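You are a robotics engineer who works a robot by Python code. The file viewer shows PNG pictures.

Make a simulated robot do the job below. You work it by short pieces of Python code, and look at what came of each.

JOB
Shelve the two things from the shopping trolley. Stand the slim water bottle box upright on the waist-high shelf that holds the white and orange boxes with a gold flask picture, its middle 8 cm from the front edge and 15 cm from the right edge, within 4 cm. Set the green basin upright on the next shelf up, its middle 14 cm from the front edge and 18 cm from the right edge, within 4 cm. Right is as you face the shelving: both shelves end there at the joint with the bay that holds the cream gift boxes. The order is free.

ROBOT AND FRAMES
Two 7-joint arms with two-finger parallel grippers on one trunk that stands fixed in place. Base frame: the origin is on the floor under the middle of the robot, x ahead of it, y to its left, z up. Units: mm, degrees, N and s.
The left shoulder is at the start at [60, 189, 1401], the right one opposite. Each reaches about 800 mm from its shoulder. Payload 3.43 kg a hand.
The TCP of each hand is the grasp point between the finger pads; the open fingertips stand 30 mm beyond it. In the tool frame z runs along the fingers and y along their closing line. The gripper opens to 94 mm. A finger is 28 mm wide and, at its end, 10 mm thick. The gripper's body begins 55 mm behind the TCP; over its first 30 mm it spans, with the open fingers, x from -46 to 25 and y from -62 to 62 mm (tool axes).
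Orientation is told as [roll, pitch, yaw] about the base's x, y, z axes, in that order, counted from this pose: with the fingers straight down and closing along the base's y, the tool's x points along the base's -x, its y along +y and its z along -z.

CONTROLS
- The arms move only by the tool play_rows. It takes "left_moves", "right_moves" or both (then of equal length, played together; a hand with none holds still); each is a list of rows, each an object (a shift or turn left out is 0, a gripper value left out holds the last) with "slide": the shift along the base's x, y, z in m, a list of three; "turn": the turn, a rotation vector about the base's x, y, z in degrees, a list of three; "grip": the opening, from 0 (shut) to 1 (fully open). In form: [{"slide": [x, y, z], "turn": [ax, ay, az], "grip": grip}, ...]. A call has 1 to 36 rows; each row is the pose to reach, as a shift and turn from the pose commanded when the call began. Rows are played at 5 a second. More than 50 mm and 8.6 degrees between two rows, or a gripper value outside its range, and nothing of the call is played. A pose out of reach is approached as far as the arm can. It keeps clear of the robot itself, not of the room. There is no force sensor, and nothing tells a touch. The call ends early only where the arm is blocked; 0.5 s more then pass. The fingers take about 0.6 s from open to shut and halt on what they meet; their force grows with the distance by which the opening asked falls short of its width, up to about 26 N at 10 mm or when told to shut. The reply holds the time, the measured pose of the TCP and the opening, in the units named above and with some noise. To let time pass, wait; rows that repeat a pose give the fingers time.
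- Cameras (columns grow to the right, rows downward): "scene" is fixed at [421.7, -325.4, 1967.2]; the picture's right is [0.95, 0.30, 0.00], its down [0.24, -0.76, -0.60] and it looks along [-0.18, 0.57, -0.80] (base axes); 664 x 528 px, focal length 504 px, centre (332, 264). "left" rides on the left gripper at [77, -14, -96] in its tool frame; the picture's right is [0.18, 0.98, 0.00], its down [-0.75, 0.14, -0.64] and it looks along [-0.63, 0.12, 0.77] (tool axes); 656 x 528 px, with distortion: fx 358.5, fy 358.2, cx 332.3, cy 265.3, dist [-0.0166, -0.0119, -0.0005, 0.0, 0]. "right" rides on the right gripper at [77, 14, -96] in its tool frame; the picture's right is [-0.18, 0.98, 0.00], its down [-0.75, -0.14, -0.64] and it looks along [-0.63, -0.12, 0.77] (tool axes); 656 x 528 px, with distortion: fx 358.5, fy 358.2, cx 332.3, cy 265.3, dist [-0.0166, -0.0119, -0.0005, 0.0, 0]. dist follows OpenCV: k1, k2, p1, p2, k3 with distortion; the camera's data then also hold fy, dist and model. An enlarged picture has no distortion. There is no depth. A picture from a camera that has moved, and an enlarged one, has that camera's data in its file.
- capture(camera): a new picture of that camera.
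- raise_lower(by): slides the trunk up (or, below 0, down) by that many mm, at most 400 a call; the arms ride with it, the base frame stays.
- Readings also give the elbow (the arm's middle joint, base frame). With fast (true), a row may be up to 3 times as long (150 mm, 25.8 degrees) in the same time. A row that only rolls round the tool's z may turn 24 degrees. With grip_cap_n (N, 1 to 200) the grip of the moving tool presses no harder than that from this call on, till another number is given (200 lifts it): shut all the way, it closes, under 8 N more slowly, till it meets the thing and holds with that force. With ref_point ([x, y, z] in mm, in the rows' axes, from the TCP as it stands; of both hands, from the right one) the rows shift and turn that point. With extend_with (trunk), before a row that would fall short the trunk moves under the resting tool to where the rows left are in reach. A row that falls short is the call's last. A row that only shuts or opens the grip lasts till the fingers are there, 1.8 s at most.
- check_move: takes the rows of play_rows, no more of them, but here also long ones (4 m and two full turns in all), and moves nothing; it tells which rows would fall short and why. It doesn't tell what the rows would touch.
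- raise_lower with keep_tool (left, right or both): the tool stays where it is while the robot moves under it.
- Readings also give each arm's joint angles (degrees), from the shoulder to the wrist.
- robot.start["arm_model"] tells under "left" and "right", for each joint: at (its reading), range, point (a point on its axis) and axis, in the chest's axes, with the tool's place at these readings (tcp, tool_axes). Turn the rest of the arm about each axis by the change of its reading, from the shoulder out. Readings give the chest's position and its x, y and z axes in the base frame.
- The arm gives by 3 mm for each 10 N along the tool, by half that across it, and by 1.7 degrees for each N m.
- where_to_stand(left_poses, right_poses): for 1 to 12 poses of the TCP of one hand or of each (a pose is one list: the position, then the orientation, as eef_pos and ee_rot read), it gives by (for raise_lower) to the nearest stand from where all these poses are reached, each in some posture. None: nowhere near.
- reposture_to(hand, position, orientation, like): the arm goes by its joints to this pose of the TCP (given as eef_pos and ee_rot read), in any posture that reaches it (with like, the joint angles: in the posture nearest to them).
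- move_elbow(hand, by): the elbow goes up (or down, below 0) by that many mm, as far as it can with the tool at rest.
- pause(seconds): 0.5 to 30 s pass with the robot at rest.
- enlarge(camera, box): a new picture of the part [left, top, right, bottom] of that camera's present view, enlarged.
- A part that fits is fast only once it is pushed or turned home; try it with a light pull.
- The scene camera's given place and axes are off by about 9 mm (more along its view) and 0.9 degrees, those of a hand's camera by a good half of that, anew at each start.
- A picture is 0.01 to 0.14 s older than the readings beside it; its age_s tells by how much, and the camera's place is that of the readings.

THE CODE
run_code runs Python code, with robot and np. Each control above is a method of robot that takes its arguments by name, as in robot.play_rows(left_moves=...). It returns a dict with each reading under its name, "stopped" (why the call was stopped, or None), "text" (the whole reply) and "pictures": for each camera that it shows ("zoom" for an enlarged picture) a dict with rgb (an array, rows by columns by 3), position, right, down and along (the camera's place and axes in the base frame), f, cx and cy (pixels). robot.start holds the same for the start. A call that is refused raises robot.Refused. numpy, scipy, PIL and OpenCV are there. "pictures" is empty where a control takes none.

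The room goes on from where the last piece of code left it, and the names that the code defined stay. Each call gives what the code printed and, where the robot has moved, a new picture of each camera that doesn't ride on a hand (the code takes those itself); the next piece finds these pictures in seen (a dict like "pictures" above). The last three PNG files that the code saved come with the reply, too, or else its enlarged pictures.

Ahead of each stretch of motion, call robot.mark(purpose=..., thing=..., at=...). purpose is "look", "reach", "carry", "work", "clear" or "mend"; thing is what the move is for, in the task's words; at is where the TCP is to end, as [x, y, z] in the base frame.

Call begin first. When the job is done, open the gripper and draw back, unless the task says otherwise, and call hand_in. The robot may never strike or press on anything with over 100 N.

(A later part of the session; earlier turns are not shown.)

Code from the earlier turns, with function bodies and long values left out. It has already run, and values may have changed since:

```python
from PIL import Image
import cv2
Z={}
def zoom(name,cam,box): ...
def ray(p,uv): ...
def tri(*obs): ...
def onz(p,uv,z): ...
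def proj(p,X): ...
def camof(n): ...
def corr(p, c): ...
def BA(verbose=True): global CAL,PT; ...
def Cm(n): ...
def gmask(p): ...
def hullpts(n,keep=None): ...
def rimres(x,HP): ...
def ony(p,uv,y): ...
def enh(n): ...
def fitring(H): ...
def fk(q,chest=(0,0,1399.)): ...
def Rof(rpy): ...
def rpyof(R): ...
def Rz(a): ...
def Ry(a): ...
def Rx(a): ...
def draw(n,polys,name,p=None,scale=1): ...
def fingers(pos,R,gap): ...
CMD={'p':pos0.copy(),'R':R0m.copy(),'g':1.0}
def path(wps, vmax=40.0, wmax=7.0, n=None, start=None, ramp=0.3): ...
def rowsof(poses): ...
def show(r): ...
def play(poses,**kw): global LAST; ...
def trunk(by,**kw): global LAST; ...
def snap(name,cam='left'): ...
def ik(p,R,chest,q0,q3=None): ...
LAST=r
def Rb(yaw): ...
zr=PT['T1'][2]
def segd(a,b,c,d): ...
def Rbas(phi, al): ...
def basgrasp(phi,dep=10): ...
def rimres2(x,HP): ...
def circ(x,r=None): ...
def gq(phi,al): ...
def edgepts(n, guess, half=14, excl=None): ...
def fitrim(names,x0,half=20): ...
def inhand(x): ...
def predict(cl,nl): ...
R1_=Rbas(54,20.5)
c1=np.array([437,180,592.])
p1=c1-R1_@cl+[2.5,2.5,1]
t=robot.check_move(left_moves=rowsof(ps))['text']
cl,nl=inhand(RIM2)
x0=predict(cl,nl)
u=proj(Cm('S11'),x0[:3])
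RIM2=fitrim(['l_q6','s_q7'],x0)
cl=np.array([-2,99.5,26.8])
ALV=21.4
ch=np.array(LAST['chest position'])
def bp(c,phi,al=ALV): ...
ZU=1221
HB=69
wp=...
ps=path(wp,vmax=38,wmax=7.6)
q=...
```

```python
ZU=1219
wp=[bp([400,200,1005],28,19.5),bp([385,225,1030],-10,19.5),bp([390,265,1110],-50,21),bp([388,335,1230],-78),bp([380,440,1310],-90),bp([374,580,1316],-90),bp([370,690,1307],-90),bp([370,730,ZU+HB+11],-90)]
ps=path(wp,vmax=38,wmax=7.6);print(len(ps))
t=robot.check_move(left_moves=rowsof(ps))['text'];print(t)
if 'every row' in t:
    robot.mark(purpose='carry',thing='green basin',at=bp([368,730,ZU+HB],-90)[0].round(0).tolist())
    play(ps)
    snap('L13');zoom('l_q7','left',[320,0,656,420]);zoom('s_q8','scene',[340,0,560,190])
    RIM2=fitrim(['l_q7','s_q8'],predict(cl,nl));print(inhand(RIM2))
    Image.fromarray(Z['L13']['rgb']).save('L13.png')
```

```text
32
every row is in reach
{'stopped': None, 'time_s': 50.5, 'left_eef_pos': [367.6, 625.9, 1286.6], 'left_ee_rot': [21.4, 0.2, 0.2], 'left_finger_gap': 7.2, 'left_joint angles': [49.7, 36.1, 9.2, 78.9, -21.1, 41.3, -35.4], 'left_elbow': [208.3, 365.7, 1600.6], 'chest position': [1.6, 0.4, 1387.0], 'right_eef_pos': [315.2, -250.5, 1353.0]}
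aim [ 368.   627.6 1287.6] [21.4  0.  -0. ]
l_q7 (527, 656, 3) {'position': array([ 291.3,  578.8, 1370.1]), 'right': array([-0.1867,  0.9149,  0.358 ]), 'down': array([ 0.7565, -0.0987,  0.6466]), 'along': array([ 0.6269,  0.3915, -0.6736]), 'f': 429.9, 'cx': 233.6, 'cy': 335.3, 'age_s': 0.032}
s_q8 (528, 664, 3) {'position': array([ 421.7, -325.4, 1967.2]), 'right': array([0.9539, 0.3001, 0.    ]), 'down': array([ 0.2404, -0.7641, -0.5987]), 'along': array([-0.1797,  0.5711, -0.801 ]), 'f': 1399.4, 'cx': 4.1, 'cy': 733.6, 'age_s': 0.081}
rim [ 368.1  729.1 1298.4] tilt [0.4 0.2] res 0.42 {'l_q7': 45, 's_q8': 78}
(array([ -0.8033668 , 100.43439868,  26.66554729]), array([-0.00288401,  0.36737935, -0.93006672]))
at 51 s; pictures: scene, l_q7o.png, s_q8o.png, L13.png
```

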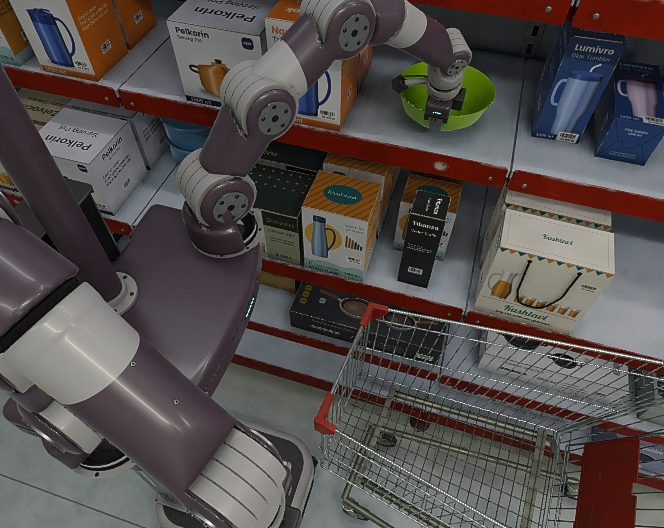

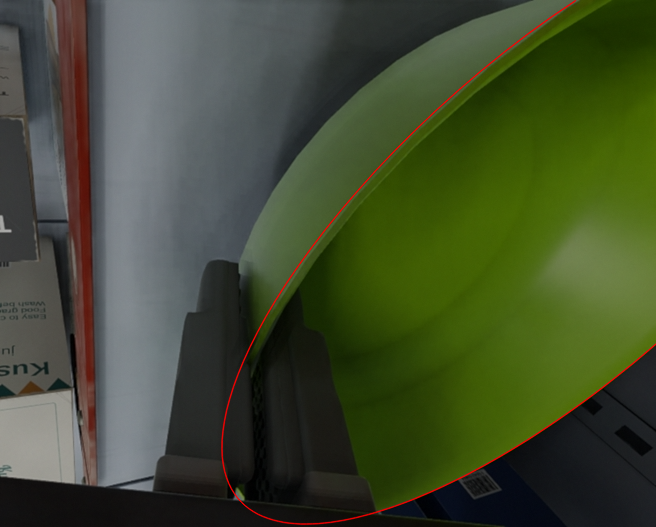

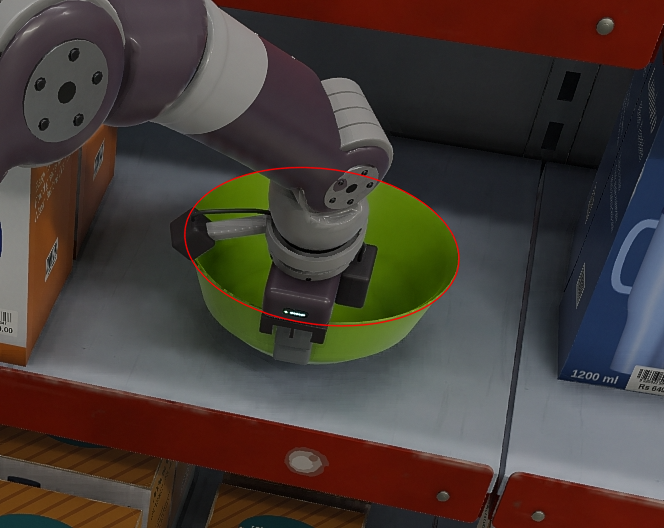

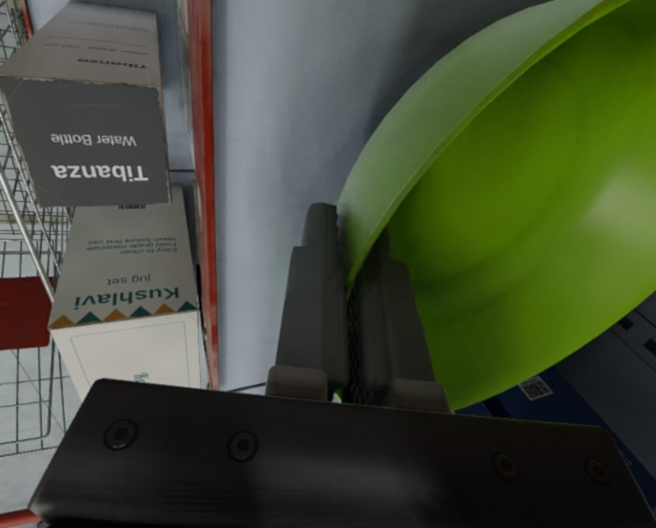

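```python
print('edge',[onz(Cm('L13'),uv,ZU) for uv in[(212,20),(215,200),(219,380)]],'joint',[onz(Cm('L13'),uv,ZU) for uv in[(230,392),(264,384)]])
# shelf height at which the joint seen by the hand camera lies at x=548.5
o,d=ray(Cm('L13'),(247,388));print((o+d*(548.5-o[0])/d[0]).round(1))
pd=CMD['p']+[0.5,1.5,-12.5]
play(path([(pd,CMD['R'],0.)],n=5))
zoom('l_q8','left',[320,0,656,420]);zoom('s_q9','scene',[340,0,560,190])
RIM2=fitrim(['l_q8','s_q9'],predict(cl,nl));print(inhand(RIM2))
```

```text
edge [array([ 306.1,  594.9, 1219. ]), array([ 373.3,  594.9, 1219. ]), array([ 515.7,  594.6, 1219. ])] joint [array([ 534.6,  602.1, 1219. ]), array([ 534.2,  627.2, 1219. ])]
[ 548.5  616.5 1210.9]
{'stopped': None, 'time_s': 51.8, 'left_eef_pos': [368.7, 627.9, 1274.0], 'left_ee_rot': [21.4, 0.2, 0.2], 'left_finger_gap': 7.2, 'left_joint angles': [49.7, 37.1, 9.9, 78.7, -21.7, 39.8, -34.6], 'left_elbow': [213.0, 368.8, 1594.4], 'chest position': [1.7, 0.4, 1387.0], 'right_eef_pos': [315.2, -250.5, 1353.0]}
aim [ 368.5  629.1 1275.1] [21.4  0.  -0. ]
l_q8 (527, 656, 3) {'position': array([ 291.2,  579.4, 1356.3]), 'right': array([-0.1853,  0.9158,  0.3562]), 'down': array([ 0.756 , -0.0988,  0.647 ]), 'along': array([ 0.6278,  0.3892, -0.6742]), 'f': 429.9, 'cx': 233.6, 'cy': 335.3, 'age_s': 0.028}
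s_q9 (528, 664, 3) {'position': array([ 421.7, -325.4, 1967.2]), 'right': array([0.9539, 0.3001, 0.    ]), 'down': array([ 0.2404, -0.7641, -0.5987]), 'along': array([-0.1797,  0.5711, -0.801 ]), 'f': 1399.4, 'cx': 4.1, 'cy': 733.6, 'age_s': 0.11}
rim [ 368.8  733.1 1284.3] tilt [0.4 0.6] res 0.18 {'l_q8': 40, 's_q9': 75}
(array([ -0.4057481 , 101.7277654 ,  28.83591326]), array([-0.00413382,  0.37399899, -0.9274199 ]))
at 52 s; pictures: scene, s_q9.png, l_q8o.png, s_q9o.png
```

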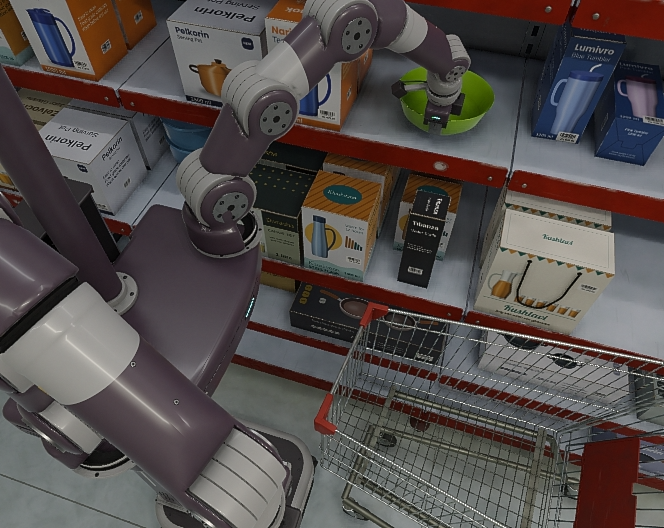

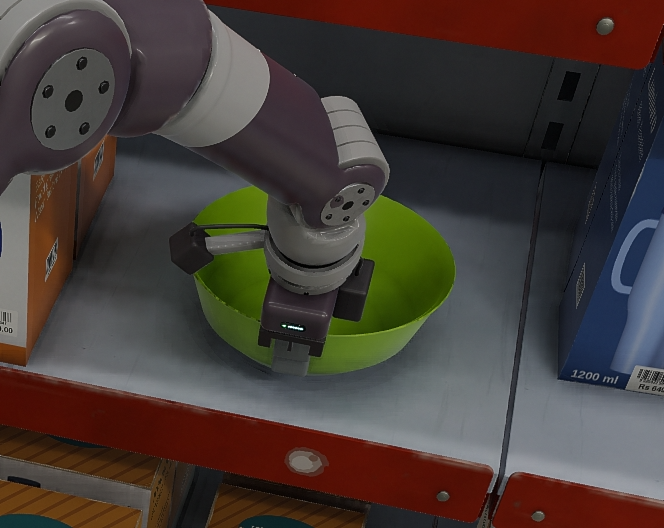

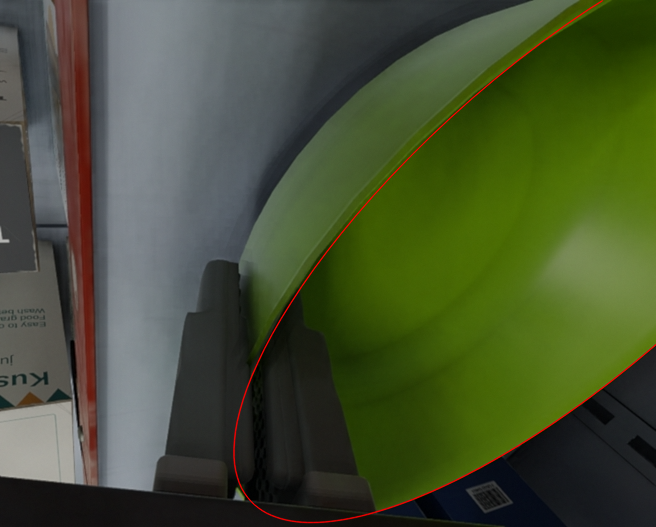

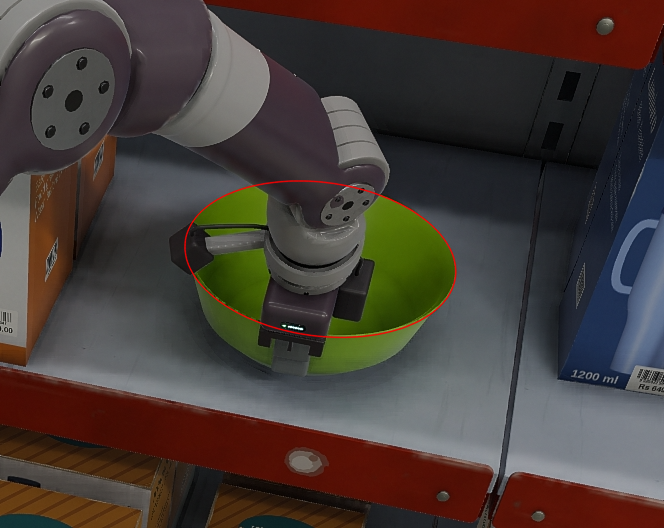

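```python
print([ony(Cm('s_up'),uv,595.5) for uv in[(200,329),(405,371)]])
Z['l_prev']=Z['l_q8']
pd=CMD['p']+[0,1.5,-5.5]
play(path([(pd,CMD['R'],0.)],n=3))
zoom('l_q9','left',[320,0,656,420]);zoom('s_q10','scene',[340,0,560,190])
d=np.abs(cv2.GaussianBlur(Z['l_q9']['rgb'].astype(np.float32),(0,0),1)-cv2.GaussianBlur(Z['l_prev']['rgb'].astype(np.float32),(0,0),1)).mean(2)
Image.fromarray(np.clip(d*10,0,255).astype(np.uint8)).save('diff.png')
```

```text
[array([ 324.3,  595.5, 1214.9]), array([ 532.3,  595.5, 1213.6])]
{'stopped': None, 'time_s': 52.7, 'left_eef_pos': [367.7, 628.4, 1268.8], 'left_ee_rot': [21.4, 0.2, 0.2], 'left_finger_gap': 7.2, 'left_joint angles': [49.9, 37.6, 10.1, 78.5, -22.0, 39.2, -34.4], 'left_elbow': [214.4, 371.6, 1594.4], 'chest position': [1.6, 0.3, 1387.0], 'right_eef_pos': [315.1, -250.5, 1353.0]}
aim [ 368.5  630.6 1269.6] [21.4  0.  -0. ]
l_q9 (527, 656, 3) {'position': array([ 291.6,  581.9, 1353.1]), 'right': array([-0.1853,  0.9155,  0.3572]), 'down': array([ 0.7558, -0.0995,  0.6472]), 'along': array([ 0.628 ,  0.3899, -0.6734]), 'f': 429.9, 'cx': 233.6, 'cy': 335.3, 'age_s': 0.042}
s_q10 (528, 664, 3) {'position': array([ 421.7, -325.4, 1967.2]), 'right': array([0.9539, 0.3001, 0.    ]), 'down': array([ 0.2404, -0.7641, -0.5987]), 'along': array([-0.1797,  0.5711, -0.801 ]), 'f': 1399.4, 'cx': 4.1, 'cy': 733.6, 'age_s': 0.091}
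at 53 s; pictures: scene, l_q9.png, s_q10.png, diff.png
```

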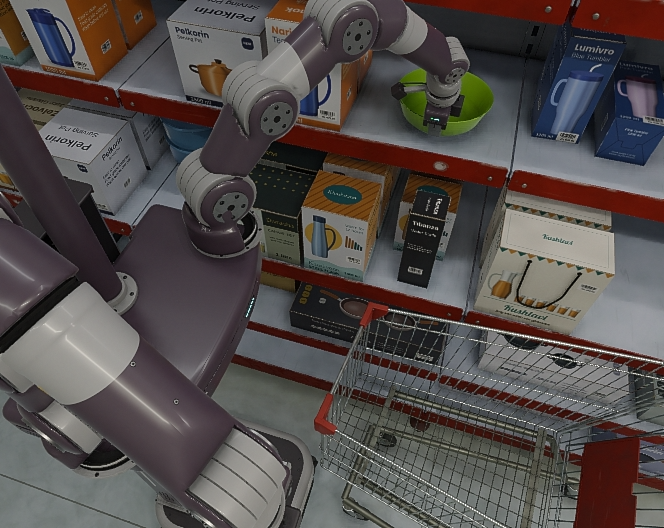

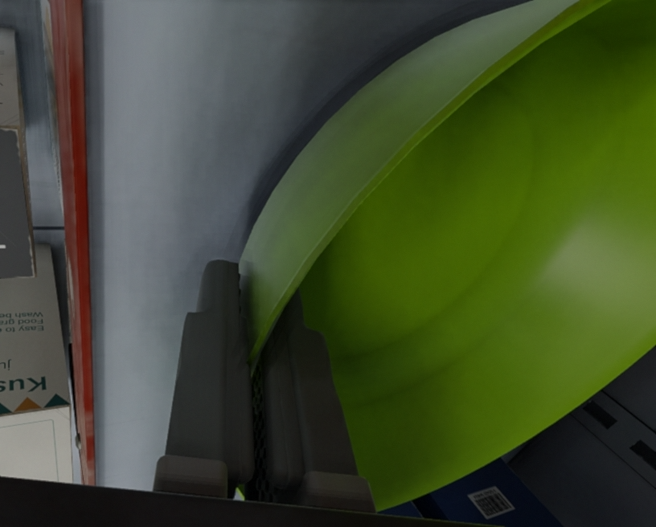

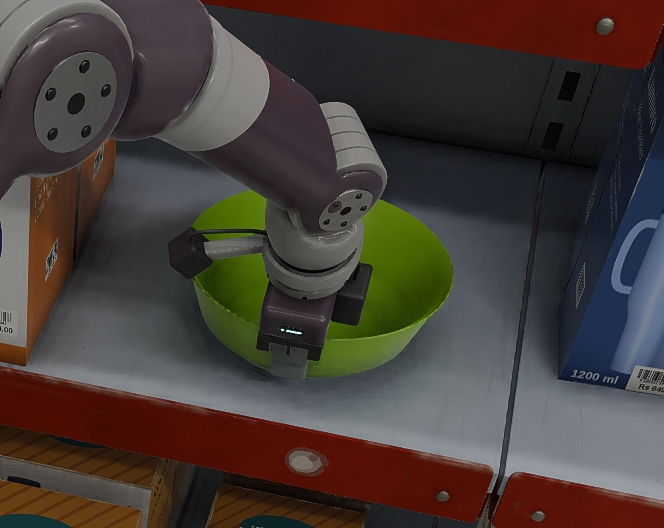

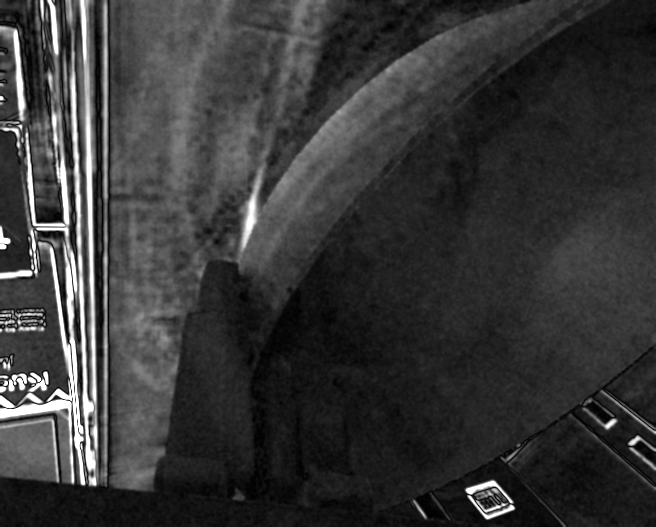

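```python
p0=CMD['p']+[0,0,-2.];Rr=CMD['R']
rel=[(p0,Rr,0.),(p0,Rr,0.47)]
pe=np.array([355,490,1350.])
back=path([(np.array([368.5,617,1295.]),Rbas(-90,26),0.47),(np.array([368,597,1325.]),Rbas(-90,31),0.5),(np.array([363,550,1345.]),Rbas(-90,31),0.75),(pe,Rbas(-90,28),1.0)],start=(p0,Rr,0.47),vmax=26,wmax=5)
t=robot.check_move(left_moves=rowsof(rel+back))['text'];print(len(back),t)
for p,R,gg in back: print(p.round(0),rpyof(R).round(0),round(gg,2),'wrist',(p-205*R[:,2]).round(0),'inner tip',(p+R@[0,47*gg,30]).round(0),'outer tip',(p+R@[0,-47*gg,30]).round(0))
if 'every row' in t:
    robot.mark(purpose='clear',thing='green basin',at=pe.tolist())
    play(rel+back)
    snap('L14');zoom('s_f1','scene',[340,0,560,190]);zoom('s_f2','scene',[350,170,500,320])
```

```text
10 every row is in reach
[ 368.  629. 1272.] [22.  0. -0.] 0.47 wrist [ 368.  552. 1462.] inner tip [ 368.  661. 1252.] outer tip [ 368.  620. 1235.]
[ 368.  623. 1283.] [24.  0.  0.] 0.47 wrist [ 368.  540. 1470.] inner tip [ 368.  656. 1265.] outer tip [ 368.  615. 1247.]
[ 368.  613. 1302.] [27.  0.  0.] 0.47 wrist [ 368.  519. 1484.] inner tip [ 368.  647. 1285.] outer tip [ 368.  607. 1265.]
[ 368.  599. 1323.] [31.  0.  0.] 0.5 wrist [ 368.  494. 1499.] inner tip [ 368.  634. 1309.] outer tip [ 368.  594. 1286.]
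[ 366.  577. 1337.] [31.  0.  0.] 0.59 wrist [ 366.  472. 1512.] inner tip [ 366.  617. 1325.] outer tip [ 366.  569. 1297.]
[ 363.  553. 1344.] [31.  0.  0.] 0.73 wrist [ 363.  448. 1520.] inner tip [ 363.  598. 1337.] outer tip [ 363.  539. 1301.]
[ 360.  528. 1348.] [30.  0.  0.] 0.85 wrist [ 360.  424. 1525.] inner tip [ 360.  578. 1342.] outer tip [ 360.  509. 1302.]
[ 357.  507. 1350.] [29.  0.  0.] 0.94 wrist [ 357.  407. 1528.] inner tip [ 357.  560. 1345.] outer tip [ 357.  483. 1302.]
[ 356.  494. 1350.] [28.  0.  0.] 0.98 wrist [ 356.  397. 1530.] inner tip [ 356.  549. 1346.] outer tip [ 356.  468. 1302.]
[ 355.  490. 1350.] [28.  0.  0.] 1.0 wrist [ 355.  394. 1531.] inner tip [ 355.  546. 1346.] outer tip [ 355.  463. 1301.]
{'stopped': None, 'time_s': 55.8, 'left_eef_pos': [352.3, 487.5, 1348.9], 'left_ee_rot': [28.1, 0.1, -0.2], 'left_finger_gap': 92.2, 'left_joint angles': [34.7, 8.3, 16.7, 103.6, -36.6, 40.5, -8.9], 'left_elbow': [160.4, 259.1, 1669.5], 'chest position': [0.4, -0.2, 1386.7], 'right_eef_pos': [314.4, -251.5, 1353.6]}
aim [ 355.  490. 1350.] [28.  0.  0.]
s_f1 (528, 664, 3) {'position': array([ 421.7, -325.4, 1967.2]), 'right': array([0.9539, 0.3001, 0.    ]), 'down': array([ 0.2404, -0.7641, -0.5987]), 'along': array([-0.1797,  0.5711, -0.801 ]), 'f': 1399.4, 'cx': 4.1, 'cy': 733.6, 'age_s': 0.098}
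s_f2 (528, 664, 3) {'position': array([ 421.7, -325.4, 1967.2]), 'right': array([0.9539, 0.3001, 0.    ]), 'down': array([ 0.2404, -0.7641, -0.5987]), 'along': array([-0.1797,  0.5711, -0.801 ]), 'f': 1772.6, 'cx': 4.6, 'cy': 330.9, 'age_s': 0.098}
at 56 s; pictures: scene, L14.png, s_f1.png, s_f2.png
```

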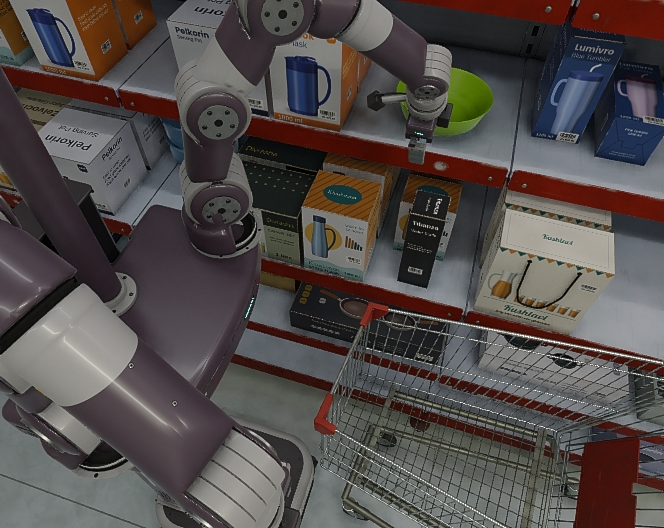

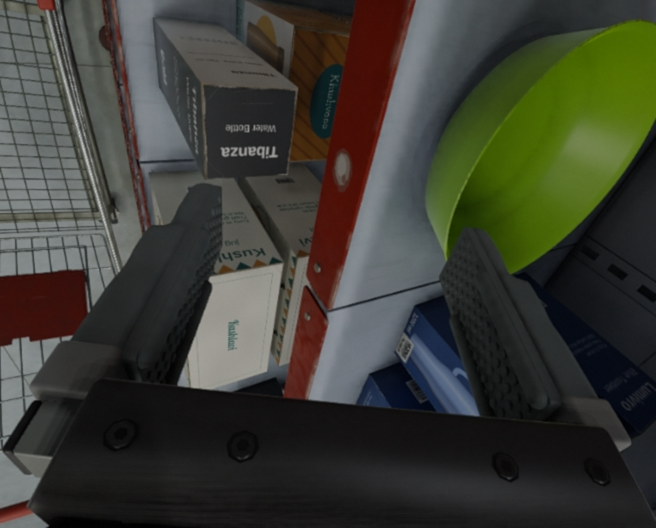

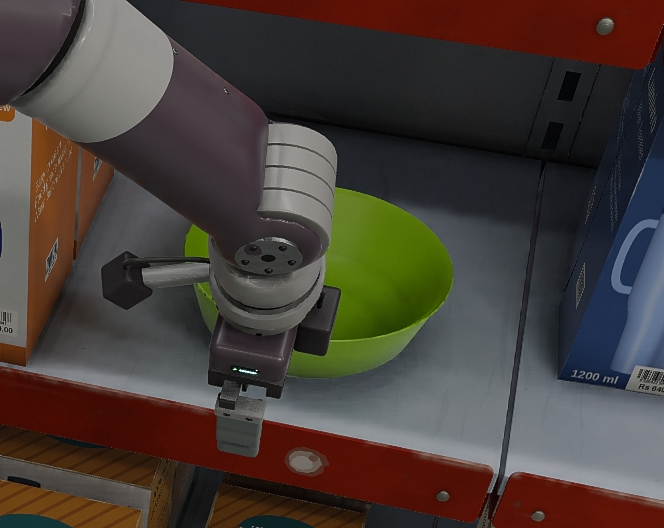

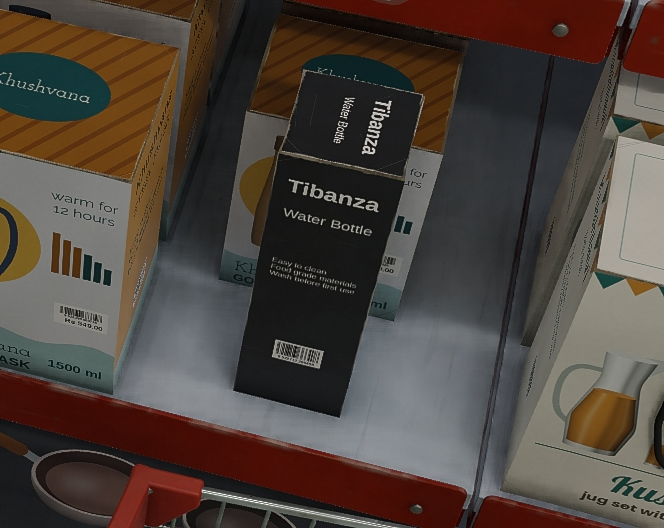

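```python
zoom('l_f1','left',[400,0,656,300])
x=fitrim(['l_f1','s_f1'],np.array([368,732,1281.,0,0]),half=12)
J=tri((Cm('L14'),(327,311)),(Cm('s_f1'),(501,478)));print('upper joint/front',J)
ej=[onz(Cm('L14'),uv,1213) for uv in[(413,5),(375,150),(333,300)]];jj=[onz(Cm('L14'),uv,1213) for uv in[(335,309),(435,283)]];print(ej,jj)
print('basin: from front',round(x[1]-np.mean([e[1] for e in ej])),'from right',round(548.5-x[0]))
tp=[tri((Cm('L14'),a),(Cm('s_f2'),b))[0] for a,b in[((203,85),(279,152)),((298,90),(304,69)),((288,175),(425,95)),((206,179),(404,178))]]
c=np.mean(tp,0);print(tp,'box: from front',round(c[1]-458),'from right',round(548.5-c[0]))
snap('Sf','scene')
d=np.abs(cv2.GaussianBlur(Z['Sf']['rgb'].astype(np.float32),(0,0),.8)-cv2.GaussianBlur(Z['S0']['rgb'].astype(np.float32),(0,0),.8)).mean(2)
Image.fromarray(np.clip(d*4,0,255).astype(np.uint8)).save('diff.png')
```

```text
l_f1 (527, 656, 3) {'position': array([ 274.5,  429.8, 1427.5]), 'right': array([-0.1815,  0.8675,  0.4631]), 'down': array([ 0.7537, -0.1798,  0.6322]), 'along': array([ 0.6318,  0.4637, -0.6212]), 'f': 599.4, 'cx': 67.0, 'cy': 467.5, 'age_s': 0.016}
rim [ 367.2  730.5 1281.5] tilt [ 0.3 -0.3] res 0.29 {'l_f1': 100, 's_f1': 78}
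upper joint/front (array([ 551.3,  593.7, 1207.8]), [0.4, 0.4])
[array([ 277.9,  596.3, 1213. ]), array([ 368.5,  596.7, 1213. ]), array([ 529.5,  594.2, 1213. ])] [array([ 545.1,  599.9, 1213. ]), array([ 547.8,  745.6, 1213. ])]
basin: from front 135 from right 181
[array([ 357.2,  495.5, 1113.4]), array([ 357.6,  576. , 1113.8]), array([ 440.3,  576.5, 1112.8]), array([ 438.6,  495.4, 1114. ])] box: from front 78 from right 150
at 56 s; pictures: s_f1o.png, Sf.png, diff.png
```

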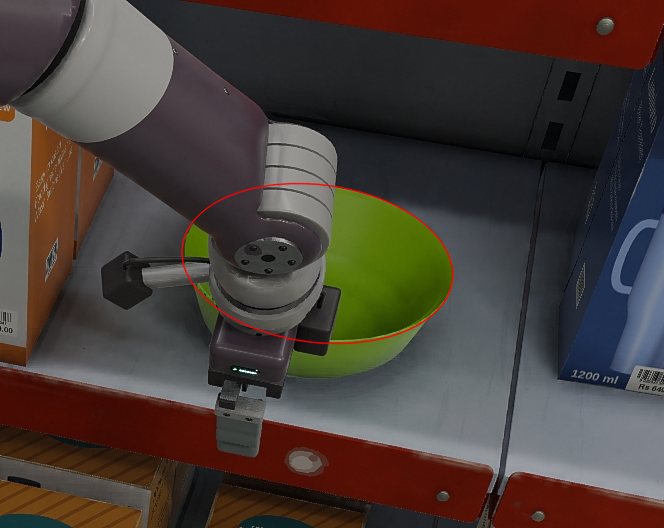

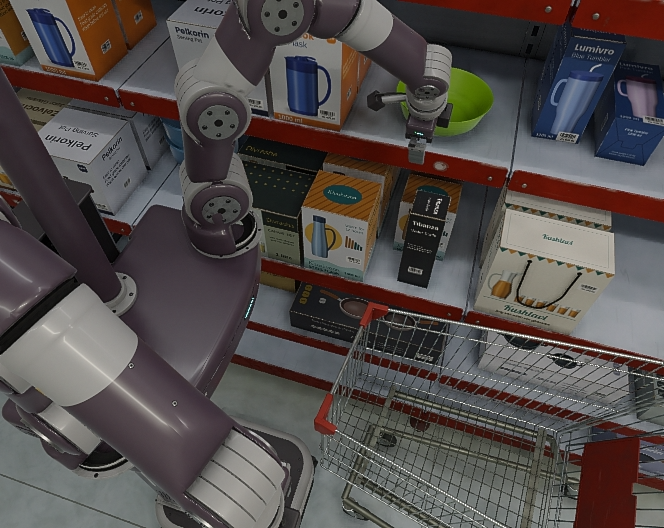

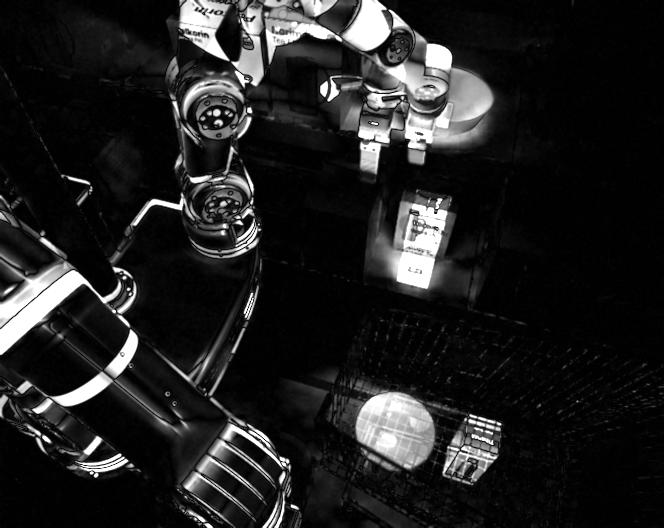

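Request:
hand_in()

```text
Handed in.
```

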